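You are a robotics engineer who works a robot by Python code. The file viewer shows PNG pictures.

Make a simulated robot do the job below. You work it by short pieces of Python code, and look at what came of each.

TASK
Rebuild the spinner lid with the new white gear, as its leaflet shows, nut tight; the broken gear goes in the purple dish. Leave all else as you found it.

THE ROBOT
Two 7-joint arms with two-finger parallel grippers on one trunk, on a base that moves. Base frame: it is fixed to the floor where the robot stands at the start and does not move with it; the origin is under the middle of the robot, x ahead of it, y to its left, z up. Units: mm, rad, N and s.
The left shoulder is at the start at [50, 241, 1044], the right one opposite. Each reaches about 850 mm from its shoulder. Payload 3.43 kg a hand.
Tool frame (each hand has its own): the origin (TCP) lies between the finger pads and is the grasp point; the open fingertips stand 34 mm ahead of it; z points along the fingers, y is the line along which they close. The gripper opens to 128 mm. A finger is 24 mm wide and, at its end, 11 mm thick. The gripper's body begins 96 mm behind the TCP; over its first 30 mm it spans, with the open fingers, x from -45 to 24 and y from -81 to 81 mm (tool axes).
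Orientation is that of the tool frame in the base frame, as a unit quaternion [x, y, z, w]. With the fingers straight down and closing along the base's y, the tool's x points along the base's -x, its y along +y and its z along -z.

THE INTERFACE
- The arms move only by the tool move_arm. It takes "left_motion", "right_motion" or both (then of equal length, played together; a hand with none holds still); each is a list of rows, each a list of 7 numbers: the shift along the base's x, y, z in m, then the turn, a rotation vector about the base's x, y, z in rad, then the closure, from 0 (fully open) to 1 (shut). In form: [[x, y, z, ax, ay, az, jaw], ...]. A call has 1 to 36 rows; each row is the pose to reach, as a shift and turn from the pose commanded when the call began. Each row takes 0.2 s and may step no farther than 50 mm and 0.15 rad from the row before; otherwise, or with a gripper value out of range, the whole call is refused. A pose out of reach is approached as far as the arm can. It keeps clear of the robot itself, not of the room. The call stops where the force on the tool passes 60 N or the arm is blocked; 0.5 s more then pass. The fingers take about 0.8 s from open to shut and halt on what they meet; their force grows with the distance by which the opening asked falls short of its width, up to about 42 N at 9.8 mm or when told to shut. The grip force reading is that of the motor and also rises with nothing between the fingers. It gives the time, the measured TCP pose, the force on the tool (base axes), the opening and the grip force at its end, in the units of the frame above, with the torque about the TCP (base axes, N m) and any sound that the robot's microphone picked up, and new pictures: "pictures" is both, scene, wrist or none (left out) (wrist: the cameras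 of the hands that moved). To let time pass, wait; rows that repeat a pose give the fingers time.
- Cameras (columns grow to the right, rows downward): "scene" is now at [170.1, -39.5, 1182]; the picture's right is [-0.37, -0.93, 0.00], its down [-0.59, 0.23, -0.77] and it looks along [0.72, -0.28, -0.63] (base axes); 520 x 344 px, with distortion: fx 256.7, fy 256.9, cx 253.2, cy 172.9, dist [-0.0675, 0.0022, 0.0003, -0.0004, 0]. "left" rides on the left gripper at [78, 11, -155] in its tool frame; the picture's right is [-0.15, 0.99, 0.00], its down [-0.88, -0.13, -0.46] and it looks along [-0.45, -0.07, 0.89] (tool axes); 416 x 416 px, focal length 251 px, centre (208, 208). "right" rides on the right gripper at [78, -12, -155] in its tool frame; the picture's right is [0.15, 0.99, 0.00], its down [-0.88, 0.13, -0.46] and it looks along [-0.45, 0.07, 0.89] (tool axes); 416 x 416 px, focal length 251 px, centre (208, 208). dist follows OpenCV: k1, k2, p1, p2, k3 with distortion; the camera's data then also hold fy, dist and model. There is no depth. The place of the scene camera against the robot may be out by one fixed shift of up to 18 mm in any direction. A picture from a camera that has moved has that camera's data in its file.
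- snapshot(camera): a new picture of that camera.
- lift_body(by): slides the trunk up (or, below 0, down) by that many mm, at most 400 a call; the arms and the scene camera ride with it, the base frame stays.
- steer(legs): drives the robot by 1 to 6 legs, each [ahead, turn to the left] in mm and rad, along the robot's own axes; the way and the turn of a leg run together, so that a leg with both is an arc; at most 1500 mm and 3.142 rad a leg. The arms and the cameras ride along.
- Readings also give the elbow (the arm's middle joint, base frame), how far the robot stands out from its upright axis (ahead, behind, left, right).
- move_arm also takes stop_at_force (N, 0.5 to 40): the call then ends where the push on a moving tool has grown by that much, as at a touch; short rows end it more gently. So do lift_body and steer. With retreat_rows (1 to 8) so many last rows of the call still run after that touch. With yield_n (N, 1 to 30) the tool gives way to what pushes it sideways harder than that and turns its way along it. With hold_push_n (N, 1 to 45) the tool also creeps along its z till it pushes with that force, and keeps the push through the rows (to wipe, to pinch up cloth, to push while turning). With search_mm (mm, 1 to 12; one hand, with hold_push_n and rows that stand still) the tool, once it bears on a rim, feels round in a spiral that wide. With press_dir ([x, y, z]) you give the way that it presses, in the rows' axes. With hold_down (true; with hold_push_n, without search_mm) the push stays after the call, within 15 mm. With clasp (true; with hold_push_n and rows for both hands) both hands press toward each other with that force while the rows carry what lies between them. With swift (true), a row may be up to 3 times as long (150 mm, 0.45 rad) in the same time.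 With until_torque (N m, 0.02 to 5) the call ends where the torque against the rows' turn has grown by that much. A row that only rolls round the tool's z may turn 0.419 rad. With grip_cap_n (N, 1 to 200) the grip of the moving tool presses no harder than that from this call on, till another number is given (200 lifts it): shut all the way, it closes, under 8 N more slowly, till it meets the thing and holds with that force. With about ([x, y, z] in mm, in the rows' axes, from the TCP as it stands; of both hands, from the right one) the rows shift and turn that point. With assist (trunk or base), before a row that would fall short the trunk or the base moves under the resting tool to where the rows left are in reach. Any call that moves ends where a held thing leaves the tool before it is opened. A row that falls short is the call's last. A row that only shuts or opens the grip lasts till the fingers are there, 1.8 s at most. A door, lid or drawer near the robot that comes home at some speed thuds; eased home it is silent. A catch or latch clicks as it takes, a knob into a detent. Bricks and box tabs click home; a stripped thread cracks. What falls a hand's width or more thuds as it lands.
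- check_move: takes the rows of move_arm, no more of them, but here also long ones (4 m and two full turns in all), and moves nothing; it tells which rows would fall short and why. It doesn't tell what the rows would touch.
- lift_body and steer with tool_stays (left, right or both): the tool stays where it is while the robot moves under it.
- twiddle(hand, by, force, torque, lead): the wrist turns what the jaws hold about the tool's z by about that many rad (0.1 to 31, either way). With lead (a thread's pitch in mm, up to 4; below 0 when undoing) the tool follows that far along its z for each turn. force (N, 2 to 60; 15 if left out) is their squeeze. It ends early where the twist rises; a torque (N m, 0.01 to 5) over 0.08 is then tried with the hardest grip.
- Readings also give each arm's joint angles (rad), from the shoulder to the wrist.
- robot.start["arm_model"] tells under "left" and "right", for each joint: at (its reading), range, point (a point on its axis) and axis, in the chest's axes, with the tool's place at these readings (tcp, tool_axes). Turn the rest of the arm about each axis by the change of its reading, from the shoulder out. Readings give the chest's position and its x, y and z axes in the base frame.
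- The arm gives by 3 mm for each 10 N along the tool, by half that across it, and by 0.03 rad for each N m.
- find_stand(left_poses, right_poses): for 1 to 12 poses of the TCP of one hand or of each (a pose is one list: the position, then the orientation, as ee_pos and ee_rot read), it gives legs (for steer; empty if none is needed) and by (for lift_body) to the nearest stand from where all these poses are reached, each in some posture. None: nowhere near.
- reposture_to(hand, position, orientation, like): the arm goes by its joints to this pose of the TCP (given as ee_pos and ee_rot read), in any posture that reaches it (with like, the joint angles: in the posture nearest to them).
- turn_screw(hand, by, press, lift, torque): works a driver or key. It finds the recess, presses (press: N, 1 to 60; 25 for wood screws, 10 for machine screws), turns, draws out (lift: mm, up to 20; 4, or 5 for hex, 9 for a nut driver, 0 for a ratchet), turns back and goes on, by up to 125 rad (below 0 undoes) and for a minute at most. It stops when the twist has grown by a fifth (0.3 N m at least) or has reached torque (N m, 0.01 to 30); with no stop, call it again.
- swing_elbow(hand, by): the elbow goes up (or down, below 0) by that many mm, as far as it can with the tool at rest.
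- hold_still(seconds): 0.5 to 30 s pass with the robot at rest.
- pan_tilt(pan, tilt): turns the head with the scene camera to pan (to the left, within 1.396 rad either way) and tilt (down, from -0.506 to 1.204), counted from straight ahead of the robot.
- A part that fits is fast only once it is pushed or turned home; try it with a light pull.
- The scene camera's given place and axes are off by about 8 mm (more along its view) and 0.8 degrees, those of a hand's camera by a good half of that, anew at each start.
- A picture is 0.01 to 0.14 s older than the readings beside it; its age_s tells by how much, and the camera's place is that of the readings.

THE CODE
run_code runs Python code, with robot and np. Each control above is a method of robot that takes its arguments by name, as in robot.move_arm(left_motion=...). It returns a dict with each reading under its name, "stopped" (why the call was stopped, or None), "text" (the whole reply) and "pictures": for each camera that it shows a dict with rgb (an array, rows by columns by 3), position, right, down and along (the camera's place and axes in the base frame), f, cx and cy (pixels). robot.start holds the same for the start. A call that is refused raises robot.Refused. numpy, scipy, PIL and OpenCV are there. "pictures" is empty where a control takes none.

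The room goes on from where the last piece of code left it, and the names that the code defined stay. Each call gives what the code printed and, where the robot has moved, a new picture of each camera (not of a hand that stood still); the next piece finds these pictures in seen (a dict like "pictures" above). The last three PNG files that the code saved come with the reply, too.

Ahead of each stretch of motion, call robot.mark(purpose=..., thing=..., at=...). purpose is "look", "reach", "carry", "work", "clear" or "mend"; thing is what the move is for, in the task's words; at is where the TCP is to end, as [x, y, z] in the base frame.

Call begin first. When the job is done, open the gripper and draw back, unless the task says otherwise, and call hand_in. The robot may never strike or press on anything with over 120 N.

Request:
begin()

```text
The code runs in /workdir/runs/start0.
time_s: 0.0
left_ee_pos: [441.0, -12.4, 1006.8]
left_ee_rot: [0.0, 1.0, 0.0, 0.001]
left_wrist_force: [-0.4, 0.1, 0.5]
left_moment: [0.02, 0.01, 0.03]
left_gripper_width: 128.0
left_grip_force: 0.0
left_joint angles: [1.852, 0.099, -1.3, 1.325, 1.784, -1.92, 1.302]
left_elbow: [345.9, 252.0, 1134.5]
right_ee_pos: [247.3, -364.6, 1096.4]
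right_ee_rot: [0.001, 1.0, 0.0, 0.0]
right_wrist_force: [-0.6, -0.2, -0.7]
right_moment: [0.02, 0.0, 0.0]
right_gripper_width: 128.0
right_grip_force: 0.0
right_joint angles: [0.367, 2.136, 0.34, 1.972, 2.41, -1.937, 0.559]
right_elbow: [4.4, -498.8, 1210.2]
trunk travel left (down, up): [-215.0, 186.0]
robot x, y, heading: [2.3, -1.1, -0.003]
stands out: [485.0, 280.0, 318.0, 573.0]
chest position: [-1.1, 0.5, 1043.8]
chest axes: [[1.0, 0.0, 0.0], [0.0, 1.0, 0.0], [0.0, 0.0, 1.0]]
head pan, tilt: [-0.377, 0.684]
at 0 s; pictures: scene, right, left
```

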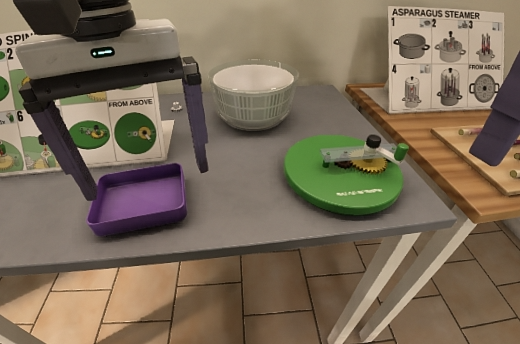

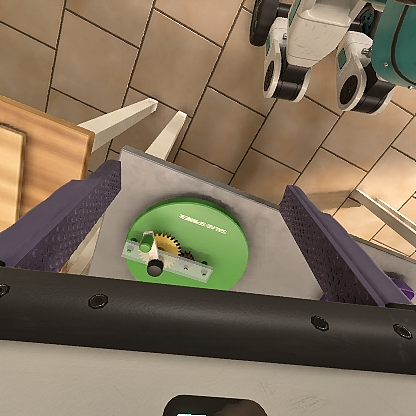

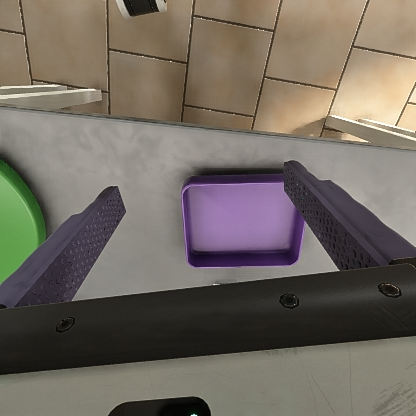

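```python
import cv2
from PIL import Image
print(robot.start.keys())
print(robot.start['text'])
for k,v in robot.start['pictures'].items():
    print(k,{a:b for a,b in v.items() if a!='rgb'})
print(robot.start['arm_model'])
def save(p,name,box=None,s=3):
    im=p['rgb'] if isinstance(p,dict) else p
    if box: im=im[box[1]:box[3],box[0]:box[2]]
    im=cv2.resize(np.ascontiguousarray(im).astype(np.uint8),None,fx=s,fy=s,interpolation=cv2.INTER_CUBIC)
    Image.fromarray(im).save(name)
P0=robot.start['pictures']
save(P0['scene'],'a.png',s=3)
save(P0['right'],'b.png',(100,180,270,310),s=6)
save(P0['scene'],'c.png',(270,110,430,230),s=7)
```

```text
dict_keys(['stopped', 'text', 'time_s', 'left_ee_pos', 'left_ee_rot', 'left_wrist_force', 'left_moment', 'left_gripper_width', 'left_grip_force', 'left_joint angles', 'left_elbow', 'right_ee_pos', 'right_ee_rot', 'right_wrist_force', 'right_moment', 'right_gripper_width', 'right_grip_force', 'right_joint angles', 'right_elbow', 'trunk travel left (down, up)', 'robot x, y, heading', 'stands out', 'chest position', 'chest axes', 'head pan, tilt', 'pictures', 'arm_model'])
time_s: 0.0
left_ee_pos: [441.0, -12.4, 1006.8]
left_ee_rot: [0.0, 1.0, 0.0, 0.001]
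left_wrist_force: [-0.4, 0.1, 0.5]
left_moment: [0.02, 0.01, 0.03]
left_gripper_width: 128.0
left_grip_force: 0.0
left_joint angles: [1.852, 0.099, -1.3, 1.325, 1.784, -1.92, 1.302]
left_elbow: [345.9, 252.0, 1134.5]
right_ee_pos: [247.3, -364.6, 1096.4]
right_ee_rot: [0.001, 1.0, 0.0, 0.0]
right_wrist_force: [-0.6, -0.2, -0.7]
right_moment: [0.02, 0.0, 0.0]
right_gripper_width: 128.0
right_grip_force: 0.0
right_joint angles: [0.367, 2.136, 0.34, 1.972, 2.41, -1.937, 0.559]
right_elbow: [4.4, -498.8, 1210.2]
trunk travel left (down, up): [-215.0, 186.0]
robot x, y, heading: [2.3, -1.1, -0.003]
stands out: [485.0, 280.0, 318.0, 573.0]
chest position: [-1.1, 0.5, 1043.8]
chest axes: [[1.0, 0.0, 0.0], [0.0, 1.0, 0.0], [0.0, 0.0, 1.0]]
head pan, tilt: [-0.377, 0.684]
scene {'position': array([ 170.1,  -39.5, 1182. ]), 'right': array([-0.3674, -0.9301,  0.    ]), 'down': array([-0.5882,  0.2323, -0.7746]), 'along': array([ 0.7205, -0.2846, -0.6324]), 'f': 256.7, 'cx': 253.2, 'cy': 172.9, 'fy': 256.9, 'dist': array([-0.0675,  0.0022,  0.0003, -0.0004,  0.    ]), 'model': 'radial', 'age_s': 0.043}
right {'position': array([ 168.6, -376.5, 1250.3]), 'right': array([-0.1467,  0.9892, -0.0014]), 'down': array([0.8803, 0.1312, 0.4558]), 'along': array([ 0.4511,  0.0657, -0.8901]), 'f': 251.3, 'cx': 208.0, 'cy': 208.0, 'age_s': 0.037}
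left {'position': array([ 362.4,   -1.4, 1160.4]), 'right': array([1.451e-01, 9.895e-01, 3.000e-04]), 'down': array([ 0.8811, -0.1294,  0.4548]), 'along': array([ 0.45  , -0.0658, -0.8906]), 'f': 251.3, 'cx': 208.0, 'cy': 208.0, 'age_s': 0.018}
{'left': {'at': [1.85197, 0.09931, -1.29975, 1.32401, 1.78373, -1.92056, 1.30114], 'range': [[-1.15192, 2.96706], [-0.40143, 2.56563], [-2.56563, 2.56563], [0.03491, 2.51327], [-2.86234, 2.86234], [-2.00713, 2.00713], [-3.00197, 3.00197]], 'point': [[50.0, 176.8, 0.0], [50.0, 241.2, 0.0], [138.9, 250.4, 25.7], [346.7, 252.7, 91.3], [389.2, 172.4, 128.1], [440.3, -12.3, 198.0], [440.3, -12.3, 143.0]], 'axis': [[0.0, -1.0, 0.0], [-0.2775, 0.0, 0.9607], [-0.956, -0.0991, -0.2761], [0.2929, -0.2664, -0.9183], [-0.2505, 0.9055, -0.3426], [-0.9638, -0.2666, 0.0001], [0.0001, 0.0, 1.0]], 'slides': [False, False, False, False, False, False, False], 'tcp': [440.3, -12.3, -38.0], 'tool_axes': [[-1.0, -0.0002, 0.0001], [-0.0002, 1.0, 0.0], [-0.0001, 0.0, -1.0]]}, 'right': {'at': [0.36739, 2.13611, 0.33982, 1.9717, 2.4103, -1.93714, 0.55781], 'range': [[-1.15192, 2.96706], [-0.40143, 2.56563], [-2.56563, 2.56563], [0.03491, 2.51327], [-2.86234, 2.86234], [-2.00713, 2.00713], [-3.00197, 3.00197]], 'point': [[50.0, -176.7, 0.0], [50.0, -241.1, 0.0], [32.1, -319.7, 46.5], [5.9, -499.3, 167.0], [84.5, -466.1, 215.3], [246.1, -365.3, 288.5], [246.1, -365.3, 233.5]], 'axis': [[0.0, -1.0, 0.0], [-0.9333, 0.0, -0.3592], [-0.1924, -0.8444, 0.4999], [-0.597, 0.5051, 0.6233], [0.7922, 0.4939, 0.3585], [0.529, -0.8486, 0.0002], [0.0004, 0.0, -1.0]], 'slides': [False, False, False, False, False, False, False], 'tcp': [246.2, -365.3, 52.5], 'tool_axes': [[-1.0, 0.0004, -0.0004], [0.0004, 1.0, 0.0], [0.0004, 0.0, -1.0]]}}
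at 0 s; pictures: a.png, b.png, c.png
```

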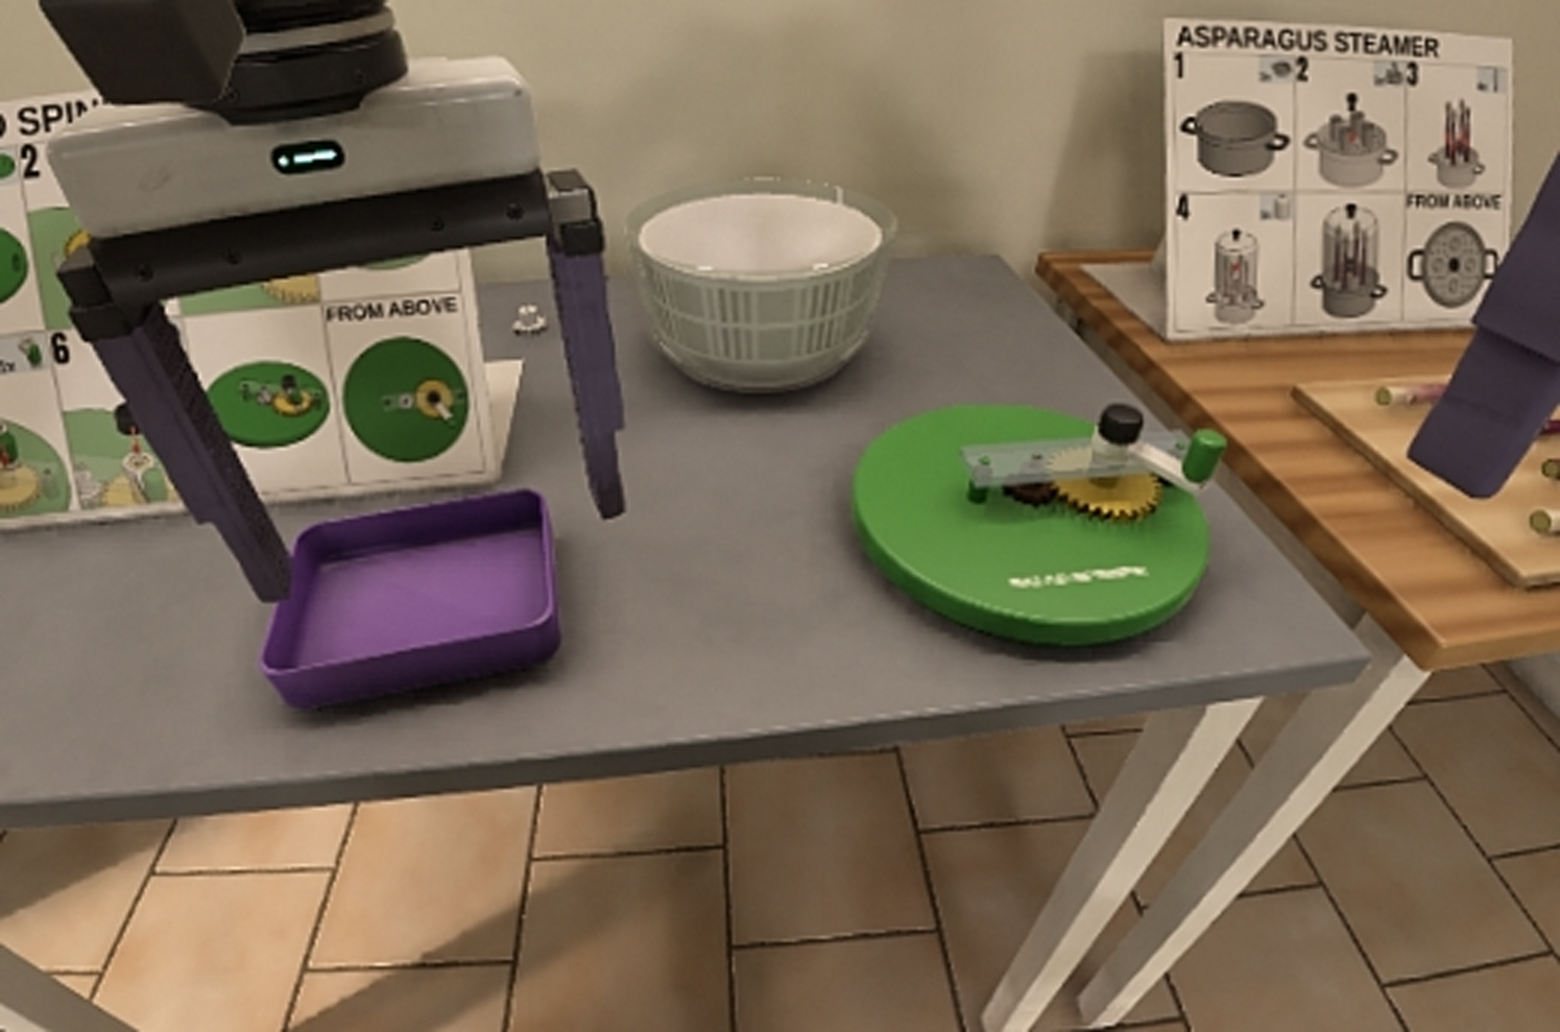

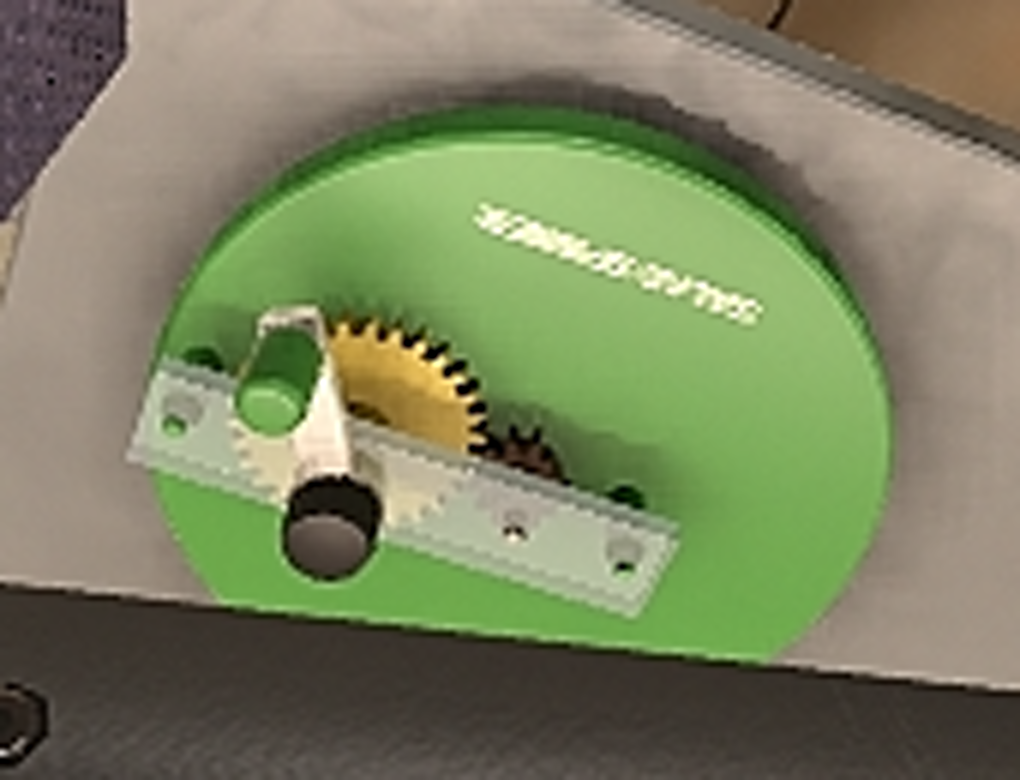

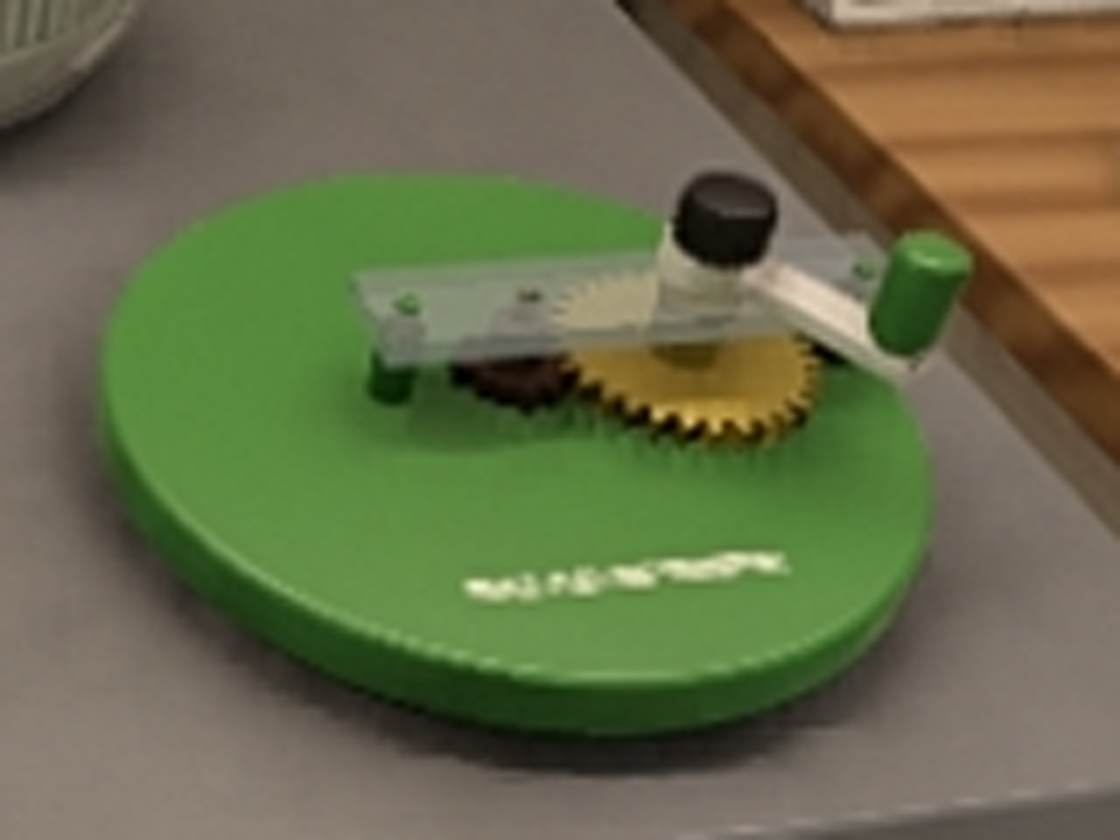

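```python
from scipy.spatial.transform import Rotation as Rot
np.set_printoptions(precision=2,suppress=True)
def ray(p,u,v):
    if 'dist' in p:
        K=np.array([[p['f'],0,p['cx']],[0,p['fy'],p['cy']],[0,0,1]])
        x,y=cv2.undistortPoints(np.array([[[u,v]]],float),K,np.array(p['dist'],float))[0,0]
    else: x,y=(u-p['cx'])/p['f'],(v-p['cy'])/p['f']
    d=x*np.array(p['right'])+y*np.array(p['down'])+np.array(p['along'])
    return np.array(p['position'],float),d/np.linalg.norm(d)
def onz(p,u,v,z):
    o,d=ray(p,u,v); return o+d*(z-o[2])/d[2]
def tri(*obs):
    A=np.zeros((3,3));b=np.zeros(3);rs=[]
    for p,u,v in obs:
        o,d=ray(p,u,v);M=np.eye(3)-np.outer(d,d);A+=M;b+=M@o;rs.append((o,M))
    X=np.linalg.solve(A,b)
    return X,[round(float(np.linalg.norm(M@(X-o))),2) for o,M in rs]
def proj(p,X):
    X=np.atleast_2d(np.array(X,float))-p['position']
    x=X@p['right'];y=X@p['down'];z=X@p['along'];x=x/z;y=y/z
    if 'dist' in p:
        k1,k2,p1,p2,k3=p['dist'];r=x*x+y*y;c=1+k1*r+k2*r*r
        x,y=x*c+2*p1*x*y+p2*(r+2*x*x),y*c+p1*(r+2*y*y)+2*p2*x*y
    return np.squeeze(np.c_[p['cx']+p['f']*x,p['cy']+p.get('fy',p['f'])*y])
def px(box,s,x,y): return box[0]+(x+.5)/s-.5,box[1]+(y+.5)/s-.5
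S,Rr,L=P0['scene'],P0['right'],P0['left']
bs=(270,110);br=(100,180)
for n,a,b in [('nut',(727,197),(327,546)),('knob',(932,256),(270,405)),('pinL',(407,302),(624,565)),('axle',(529,294),(514,529)),('pinR',(863,268),(174,425))]:
    print(n,tri((S,*px(bs,7,*a)),(Rr,*px(br,6,*b))))
print('corner',tri((S,1368/3,655/3),(Rr,121,150)))
print('dish corner',tri((S,268/3,668/3),(L,304,184)), tri((S,540/3,492/3),(L,189,266)))
save(Rr,'b.png',s=3);save(L,'c.png',s=3)
```

```text
nut (array([ 483.  , -425.63,  912.15]), [6.55, 6.55])
knob (array([ 426.18, -441.52,  923.51]), [6.55, 6.55])
pinL (array([ 503.  , -335.46,  884.32]), [7.32, 7.32])
axle (array([ 493.82, -371.77,  884.03]), [7.32, 7.32])
pinR (array([ 469.05, -477.94,  883.63]), [7.12, 7.12])
corner (array([ 304.82, -508.82,  821.34]), [7.13, 7.13])
dish corner (array([484.64,  96.4 , 888.79]), [3.29, 3.29]) (array([579.93, -55.75, 891.32]), [4.19, 4.19])
at 0 s; pictures: b.png, c.png
```

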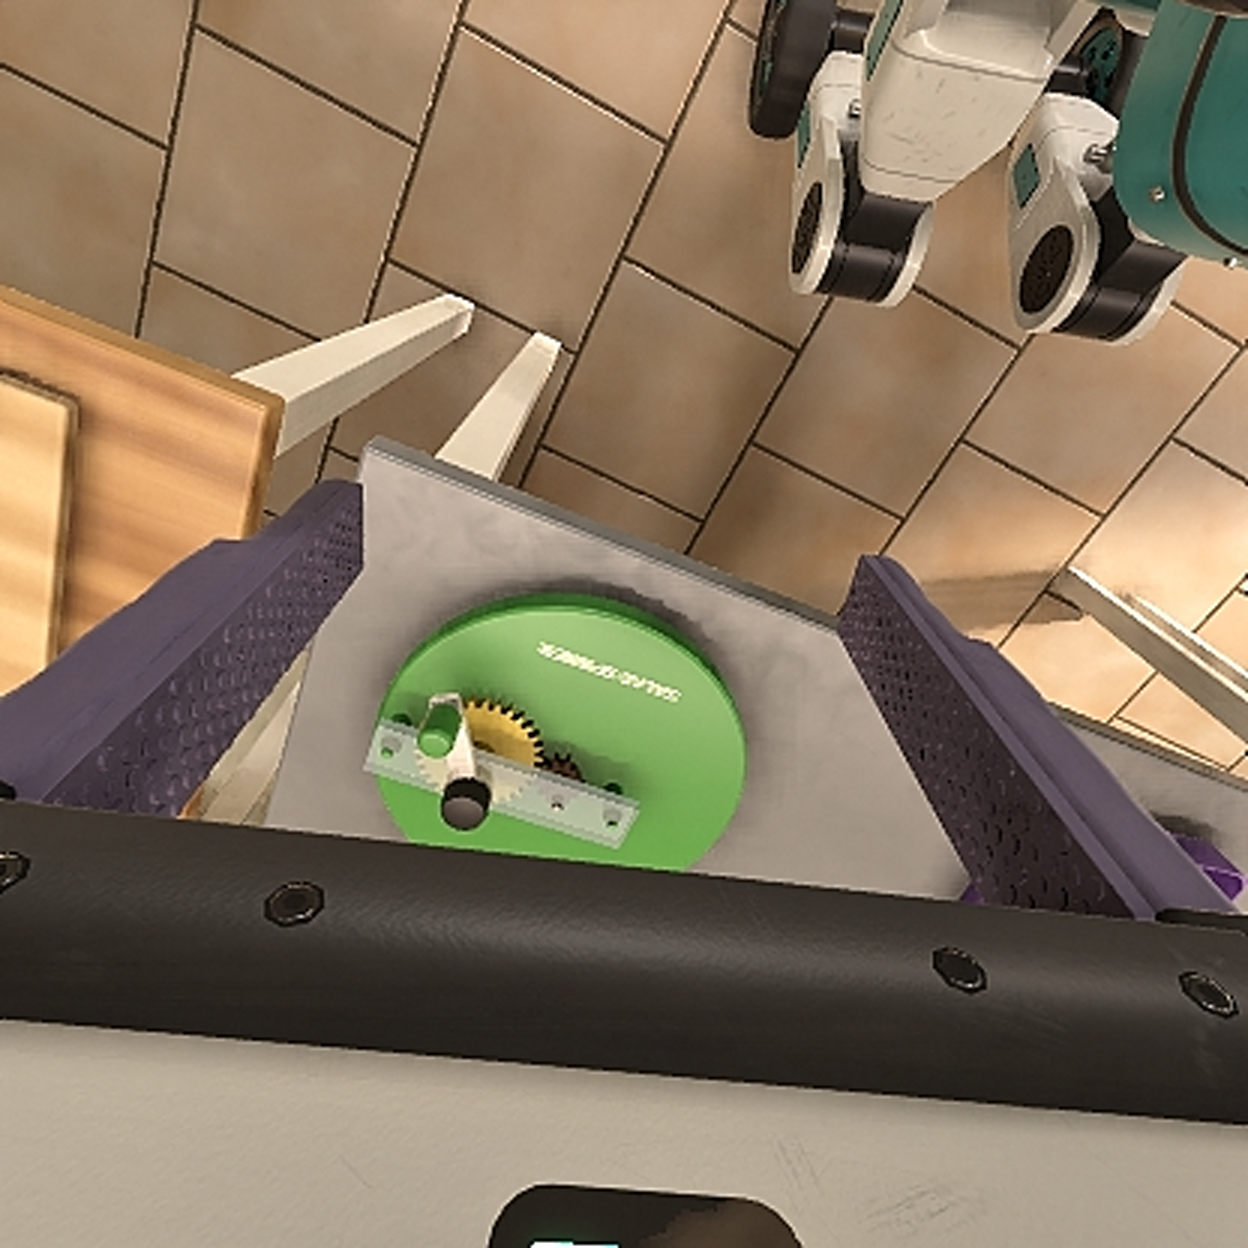

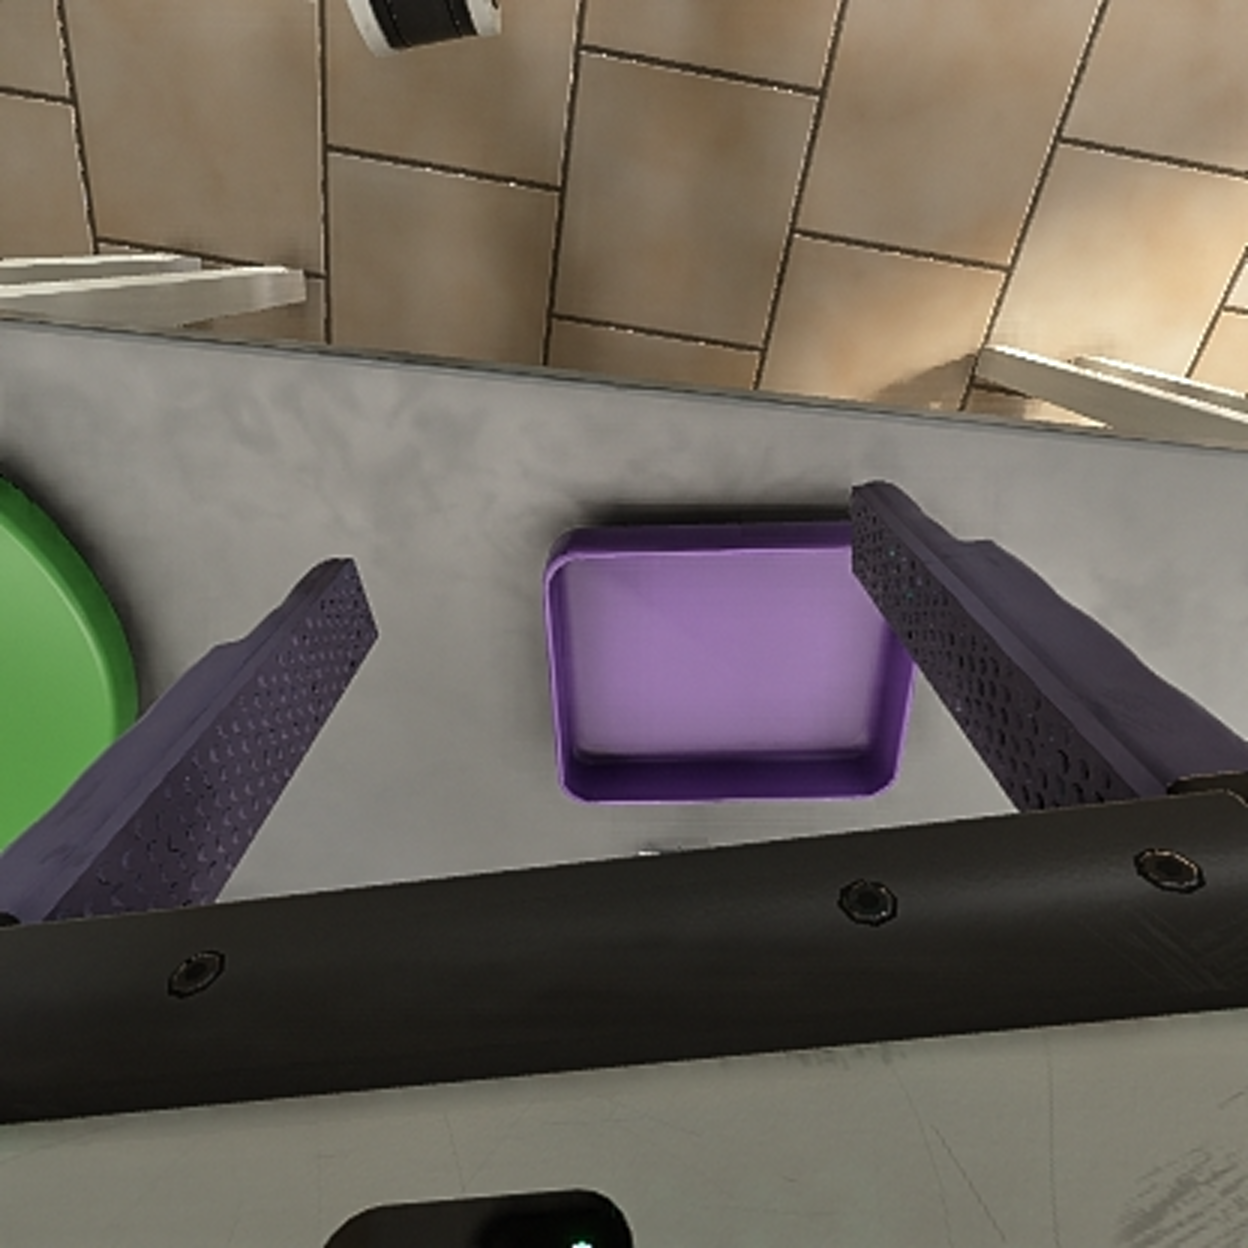

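```python
for z in (825,840):
  print(z)
  for n,(u,v) in dict(white=(530,328),leafR=(497,482),leafL=(0,528),leafback=(522,362),bowl=(760,370),c1=(1368,655),c2=(998,256),e=(0,805),dish=(420,620)).items():
    print(n,onz(S,u/3,v/3,z))
print(onz(L,0,107,830),onz(L,415,149,830),onz(Rr,121,150,830),onz(Rr,415,265,830))
save(S,'a.png',(0,20,200,190),s=6)
```

```text
825
white [966.1  -90.42 825.  ]
leafR [694.93 -25.19 825.  ]
leafL [783.63 353.61 825.  ]
leafback [890.74 -71.7  825.  ]
bowl [ 787.19 -283.67  825.  ]
c1 [ 310.96 -505.82  825.  ]
c2 [ 962.56 -683.83  825.  ]
e [501.21 266.43 825.  ]
dish [561.46  39.27 825.  ]
840
white [932.65 -88.28 840.  ]
leafR [672.88 -25.79 840.  ]
leafL [757.85 337.09 840.  ]
leafback [860.46 -70.35 840.  ]
bowl [ 761.26 -273.41  840.  ]
c1 [ 305.04 -486.23  840.  ]
c2 [ 929.27 -656.76  840.  ]
e [487.29 253.58 840.  ]
dish [545.02  35.97 840.  ]
[ 354.95 -257.68  830.  ] [482.57 256.94 830.  ] [ 294.8  -506.22  830.  ] [451.3 109.1 830. ]
at 0 s; pictures: a.png
```

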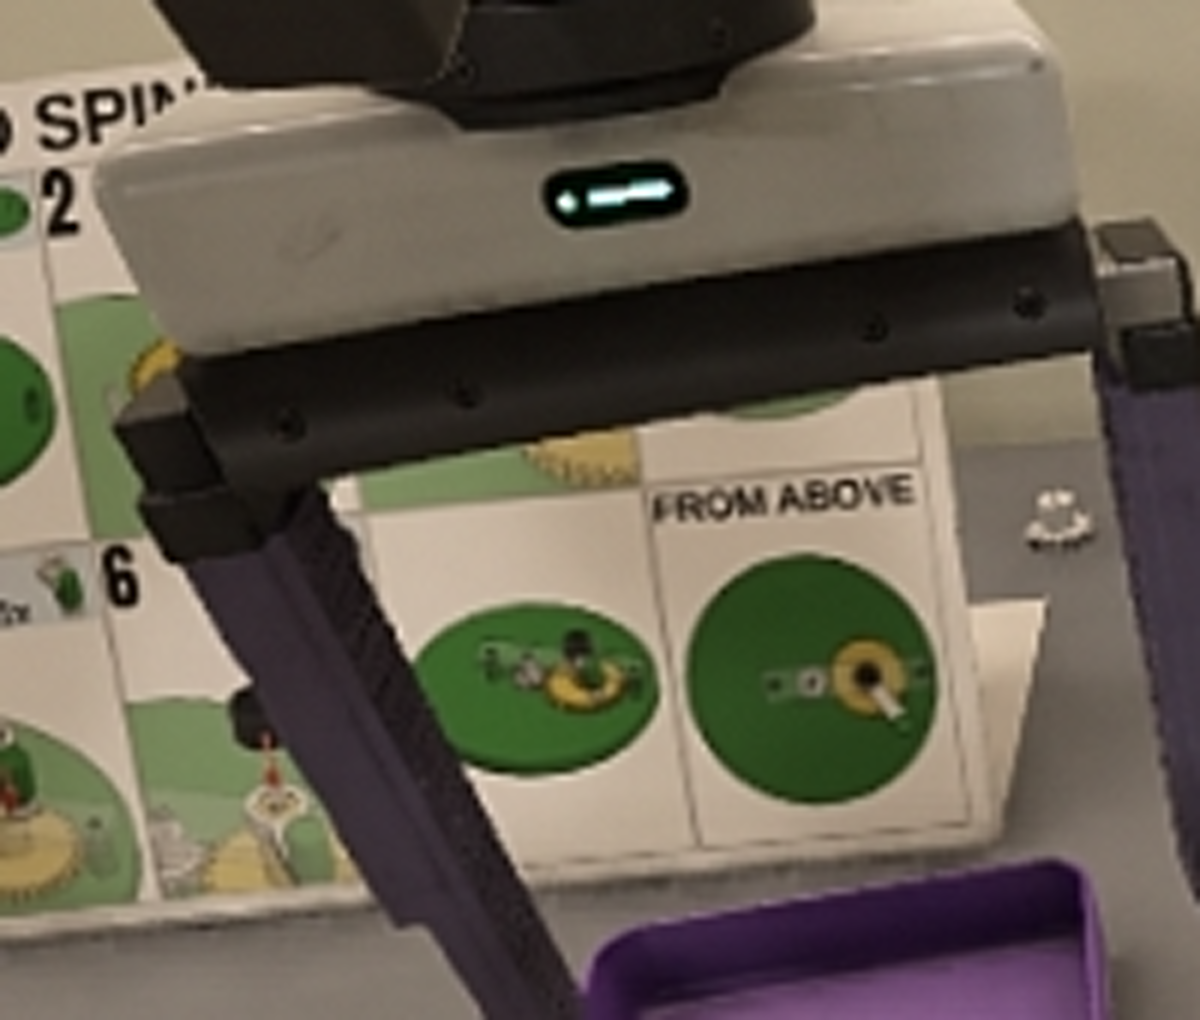

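```python
ST=dict(robot.start)
def upd(r,show=True):
    ST.update({k:v for k,v in r.items() if k!='pictures'})
    if show:
        keep=[l for l in r['text'].split('\n') if not any(l.startswith(x) for x in('chest axes','trunk travel','head pan','left_elbow','right_elbow'))]
        print('\n'.join(keep))
    return r
def pos(h): return np.array(ST[h+'_ee_pos'],float)
def rot(h): return Rot.from_quat(ST[h+'_ee_rot'])
DOWN=Rot.from_quat([0,1,0,0])
def ori(yaw=0,pitch=0,roll=0):
    # pitch>0: fingers lean ahead (away from the camera side)
    return Rot.from_euler('z',yaw)*Rot.from_euler('y',-pitch)*Rot.from_euler('x',roll)*DOWN
JAW={'left':0.,'right':0.}
def jw(w): return float(np.clip(1-w/128.,0,1))
def plan(h,wps,step=35,astep=0.12,n=None):
    # wps: list of (pos, Rot or None, jaw or None)
    p0,R0=pos(h),rot(h);p,R,j=p0,R0,JAW[h];rows=[]
    for wp in wps:
        q,Q,k=wp[:3]; st=wp[3] if len(wp)>3 else step
        q=p if q is None else np.array(q,float);Q=R if Q is None else Q;k=j if k is None else k
        rv=(Q*R.inv()).as_rotvec()
        m=n or int(max(1,np.ceil(np.linalg.norm(q-p)/st),np.ceil(np.linalg.norm(rv)/astep)))
        for i in range(1,m+1):
            t=i/m
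            rows.append([*((p+(q-p)*t-p0)/1000),*(Rot.from_rotvec(rv*t)*R*R0.inv()).as_rotvec(),j+(k-j)*t])
        p,R,j=q,Q,k
    return [[float(x) for x in r] for r in rows]
def go(h,wps,step=35,astep=0.12,show=True,**kw):
    rows=plan(h,wps,step,astep)
    r=robot.move_arm(**{h+'_motion':rows},**kw);JAW[h]=rows[-1][6]
    return upd(r,show)
def chk(h,wps):
    print(robot.check_move(**{h+'_motion':plan(h,wps,45,0.14)})['text'])
robot.mark(purpose='look',thing='leaflet',at=[430,-165,1007])
r=go('left',[([430,-165,1007],None,1.0)])
r=upd(robot.pan_tilt(pan=0.3,tilt=0.45),False)
S1=r['pictures']['scene'];save(S1,'a.png',(130,90,390,270),s=6)
```

```text
time_s: 1.3
left_ee_pos: [432.5, -130.3, 1006.3]
left_ee_rot: [-0.001, 1.0, 0.003, 0.002]
left_wrist_force: [-0.5, -0.2, -0.3]
left_moment: [-0.01, -0.02, 0.06]
left_gripper_width: 25.5
left_grip_force: 0.0
left_joint angles: [1.991, -0.284, -1.464, 0.881, 1.892, -1.813, 1.225]
left hand out of reach, approached as far as the arm can: row 4 (row 4: the arm would meet the robot's body; short by 5.0 mm and 0.0 rad)
right_ee_pos: [247.3, -364.4, 1096.5]
right_ee_rot: [0.001, 1.0, -0.001, 0.0]
right_wrist_force: [1.2, -0.1, 0.0]
right_moment: [-0.02, -0.03, -0.02]
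right_gripper_width: 128.0
right_grip_force: 0.0
right_joint angles: [0.367, 2.136, 0.34, 1.97, 2.41, -1.937, 0.557]
left joints allow a turn about the tool's z of: [2.967, -0.698]
robot x, y, heading: [2.3, -1.1, -0.003]
stands out: [477.0, 280.0, 304.0, 573.0]
chest position: [-1.1, 0.7, 1043.6]
at 3 s; pictures: scene, left, a.png
```

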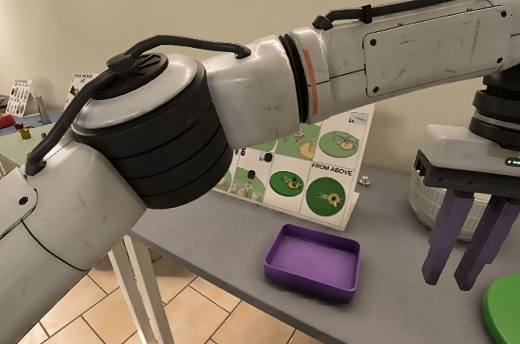

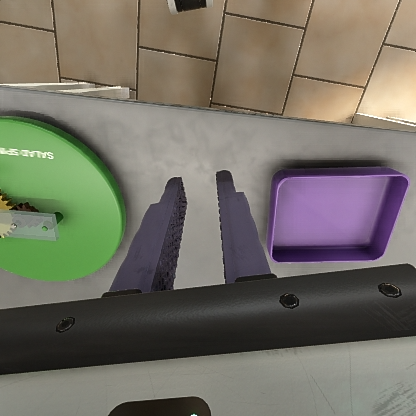

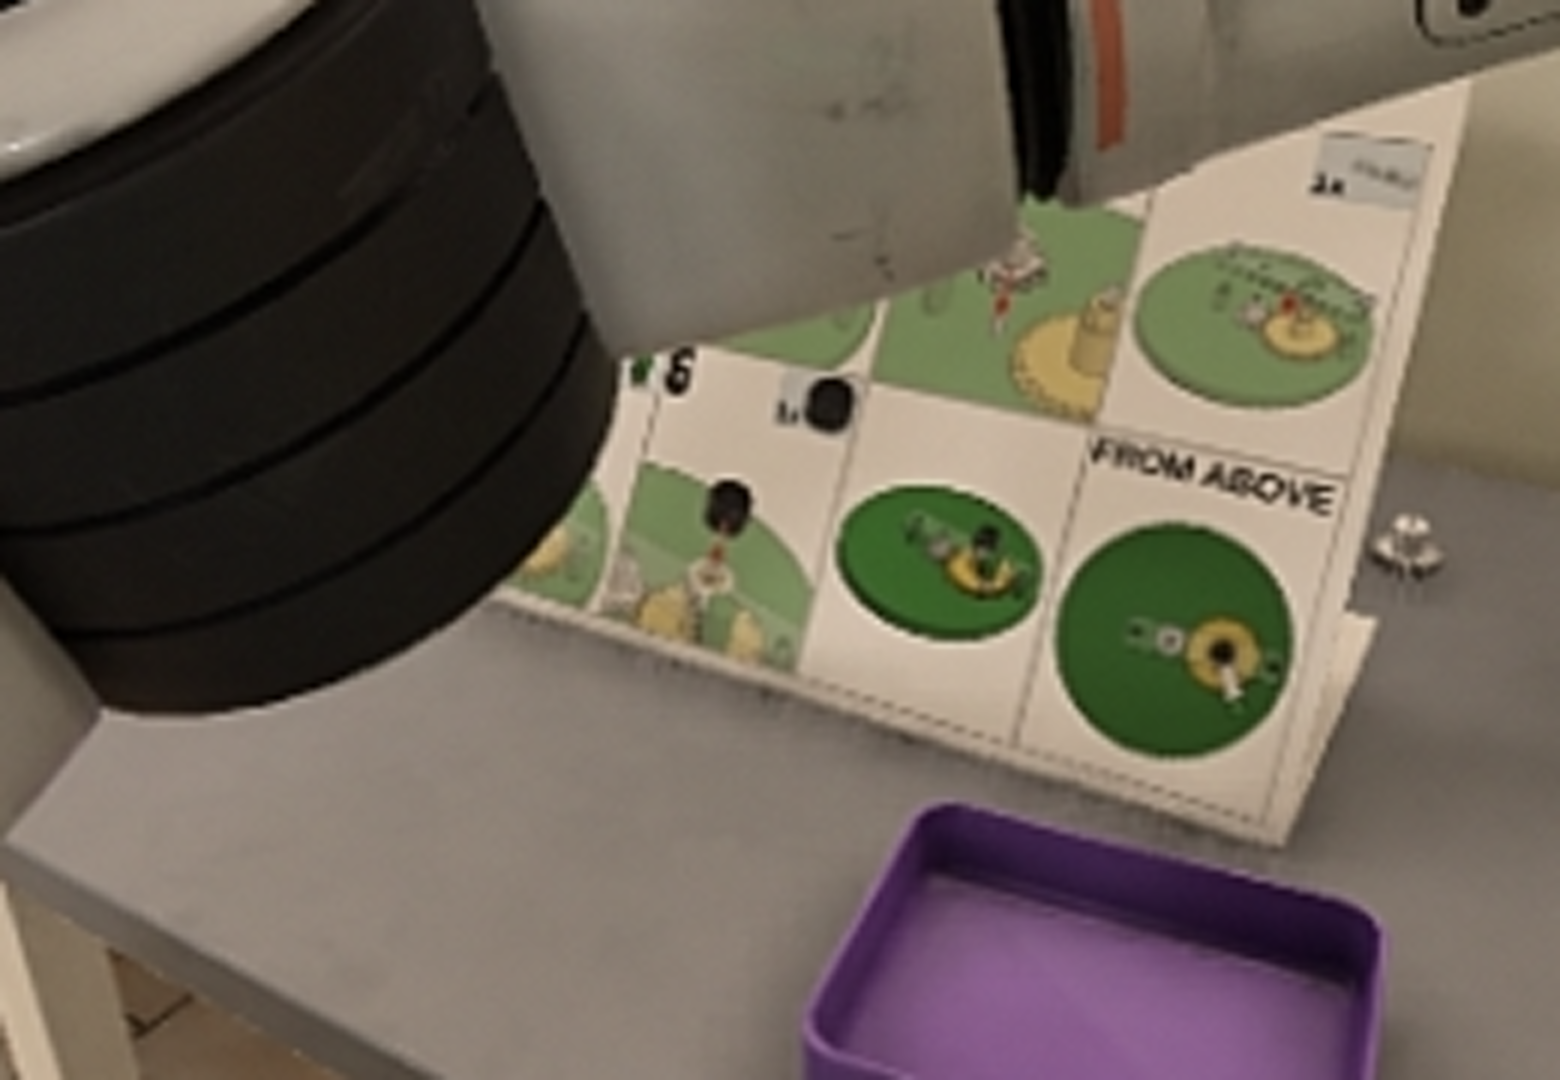

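```python
L1=seen['left']
def bez(h,ctrl,Q,jaw,n):
    # smooth curve through control points (Bezier), n rows
    from scipy.special import comb
    p0,R0=pos(h),rot(h);C=np.array([p0]+[np.array(c,float) for c in ctrl]);m=len(C)-1
    rv=(Q*R0.inv()).as_rotvec() if Q is not None else np.zeros(3);rows=[]
    j0=JAW[h];jaw=j0 if jaw is None else jaw
    tt=np.linspace(0,1,400);B=sum(np.outer(comb(m,k)*tt**k*(1-tt)**(m-k),C[k]) for k in range(m+1))
    s=np.r_[0,np.cumsum(np.linalg.norm(np.diff(B,axis=0),axis=1))];s/=s[-1]
    for i in range(1,n+1):
        t=i/n;t=0.5*t+0.5*(3*t*t-2*t**3)
        q=np.array([np.interp(t,s,B[:,a]) for a in range(3)])
        rows.append([float(x) for x in [*((q-p0)/1000),*(rv*t),j0+(jaw-j0)*t]])
    return rows
lm=bez('left',[[440,200,1010],[250,370,1060]],DOWN,1.0,16)
rm=bez('right',[[400,-410,1090],[478,-425,1000]],ori(-0.24),jw(60),16)
print(robot.check_move(left_motion=lm,right_motion=rm)['text'])
print('leg',onz(Rr,545/3,342/3,0),'caster',onz(Rr,840/3,300/3,40),onz(Rr,1090/3,340/3,40))
```

```text
left hand would fall short: row 15, 16 (row 15: joint 1, 6 at its end (1 is at the shoulder); short by 15.0 mm and 0.0 rad; another posture of the arm reaches the last pose; with assist the robot looks for a place from which the rows are in reach)
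leg [ 330.35 -479.11    0.  ] caster [202.85 -50.38  40.  ] [201.41 338.43  40.  ]
at 3 s; pictures: scene
```

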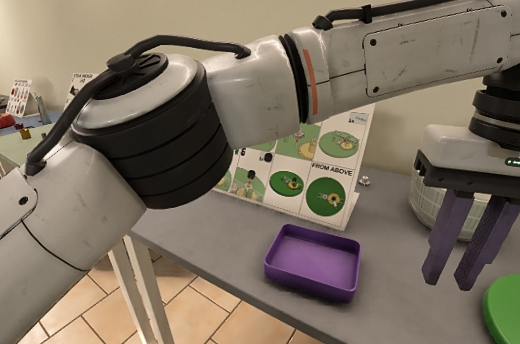

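```python
for tgt in ([290,420,1030],[300,450,1020],[320,480,1010]):
    lm=bez('left',[[450,220,1010],tgt],DOWN,1.0,18)
    rm=bez('right',[[400,-410,1090],[478,-425,1000]],ori(-0.24),jw(60),18)
    t=robot.check_move(left_motion=lm,right_motion=rm)['text'];print(tgt,t)
    if 'short' not in t:
        robot.mark(purpose='reach',thing='nut',at=[478,-425,1000])
        r=upd(robot.move_arm(left_motion=lm,right_motion=rm,pictures='both'));JAW['right']=jw(60)
        S2=r['pictures']['scene'];R2=r['pictures']['right'];save(S2,'a.png',(170,90,390,250),s=7);save(R2,'b.png',s=3)
        break
```

```text
[290, 420, 1030] left hand would fall short: row 17, 18 (row 17: joint 1, 6 at its end (1 is at the shoulder); short by 11.0 mm and 0.0 rad; another posture of the arm reaches the last pose; with assist the robot looks for a place from which the rows are in reach)
[300, 450, 1020] left hand would fall short: row 17, 18 (row 17: joint 1, 6 at its end (1 is at the shoulder); short by 17.0 mm and 0.0 rad; another posture of the arm reaches the last pose; with assist the robot looks for a place from which the rows are in reach)
[320, 480, 1010] left hand would fall short: row 17, 18 (row 17: joint 1, 6 at its end (1 is at the shoulder); short by 9.0 mm and 0.0 rad; another posture of the arm reaches the last pose; with assist the robot looks for a place from which the rows are in reach)
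at 3 s; pictures: scene
```

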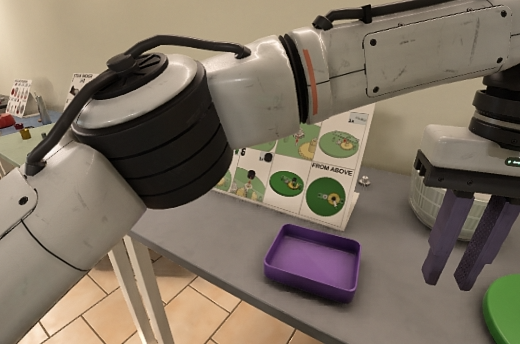

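```python
for tgt,Q in (([400,400,1020],ori(-0.2,0.7)),([420,400,1020],ori(0,0.6)),([370,420,1010],ori(0,0.3))):
    lm=bez('left',[[470,200,1010],tgt],Q,0.0,18)
    rm=bez('right',[[400,-410,1090],[478,-425,1000]],ori(-0.24),jw(60),18)
    t=robot.check_move(left_motion=lm,right_motion=rm)['text'];print(tgt,t)
    if 'short' not in t:
        robot.mark(purpose='reach',thing='nut',at=[478,-425,1000])
        r=upd(robot.move_arm(left_motion=lm,right_motion=rm,pictures='both'));JAW['right']=jw(60);JAW['left']=0
        S2=r['pictures']['scene'];R2=r['pictures']['right'];L2=r['pictures']['left'];save(S2,'a.png',(170,90,390,250),s=7);save(R2,'b.png',s=3);save(L2,'c.png',s=3)
        break
```

```text
[400, 400, 1020] every row is in reach
time_s: 7.1
left_ee_pos: [398.6, 402.0, 1020.1]
left_ee_rot: [0.093, 0.934, -0.036, 0.342]
left_wrist_force: [0.1, -0.2, -0.1]
left_moment: [0.01, 0.02, -0.03]
left_gripper_width: 127.6
left_grip_force: 0.1
left_joint angles: [1.927, 1.714, -1.29, 2.182, 1.696, -1.443, 0.312]
right_ee_pos: [476.2, -425.1, 1000.7]
right_ee_rot: [0.12, 0.993, 0.001, -0.002]
right_wrist_force: [-0.1, 0.8, 0.6]
right_moment: [0.03, 0.0, 0.01]
right_gripper_width: 59.0
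right_grip_force: 0.2
right_joint angles: [-0.525, 2.356, 0.466, 1.335, 2.262, -1.55, 0.387]
left joints allow a turn about the tool's z of: [3.316, -2.618]
right joints allow a turn about the tool's z of: [2.793, -3.491]
robot x, y, heading: [2.3, -1.1, -0.003]
stands out: [525.0, 280.0, 612.0, 524.0]
chest position: [-1.1, 0.5, 1044.0]
at 7 s; pictures: scene, right, left, a.png, b.png, c.png
```

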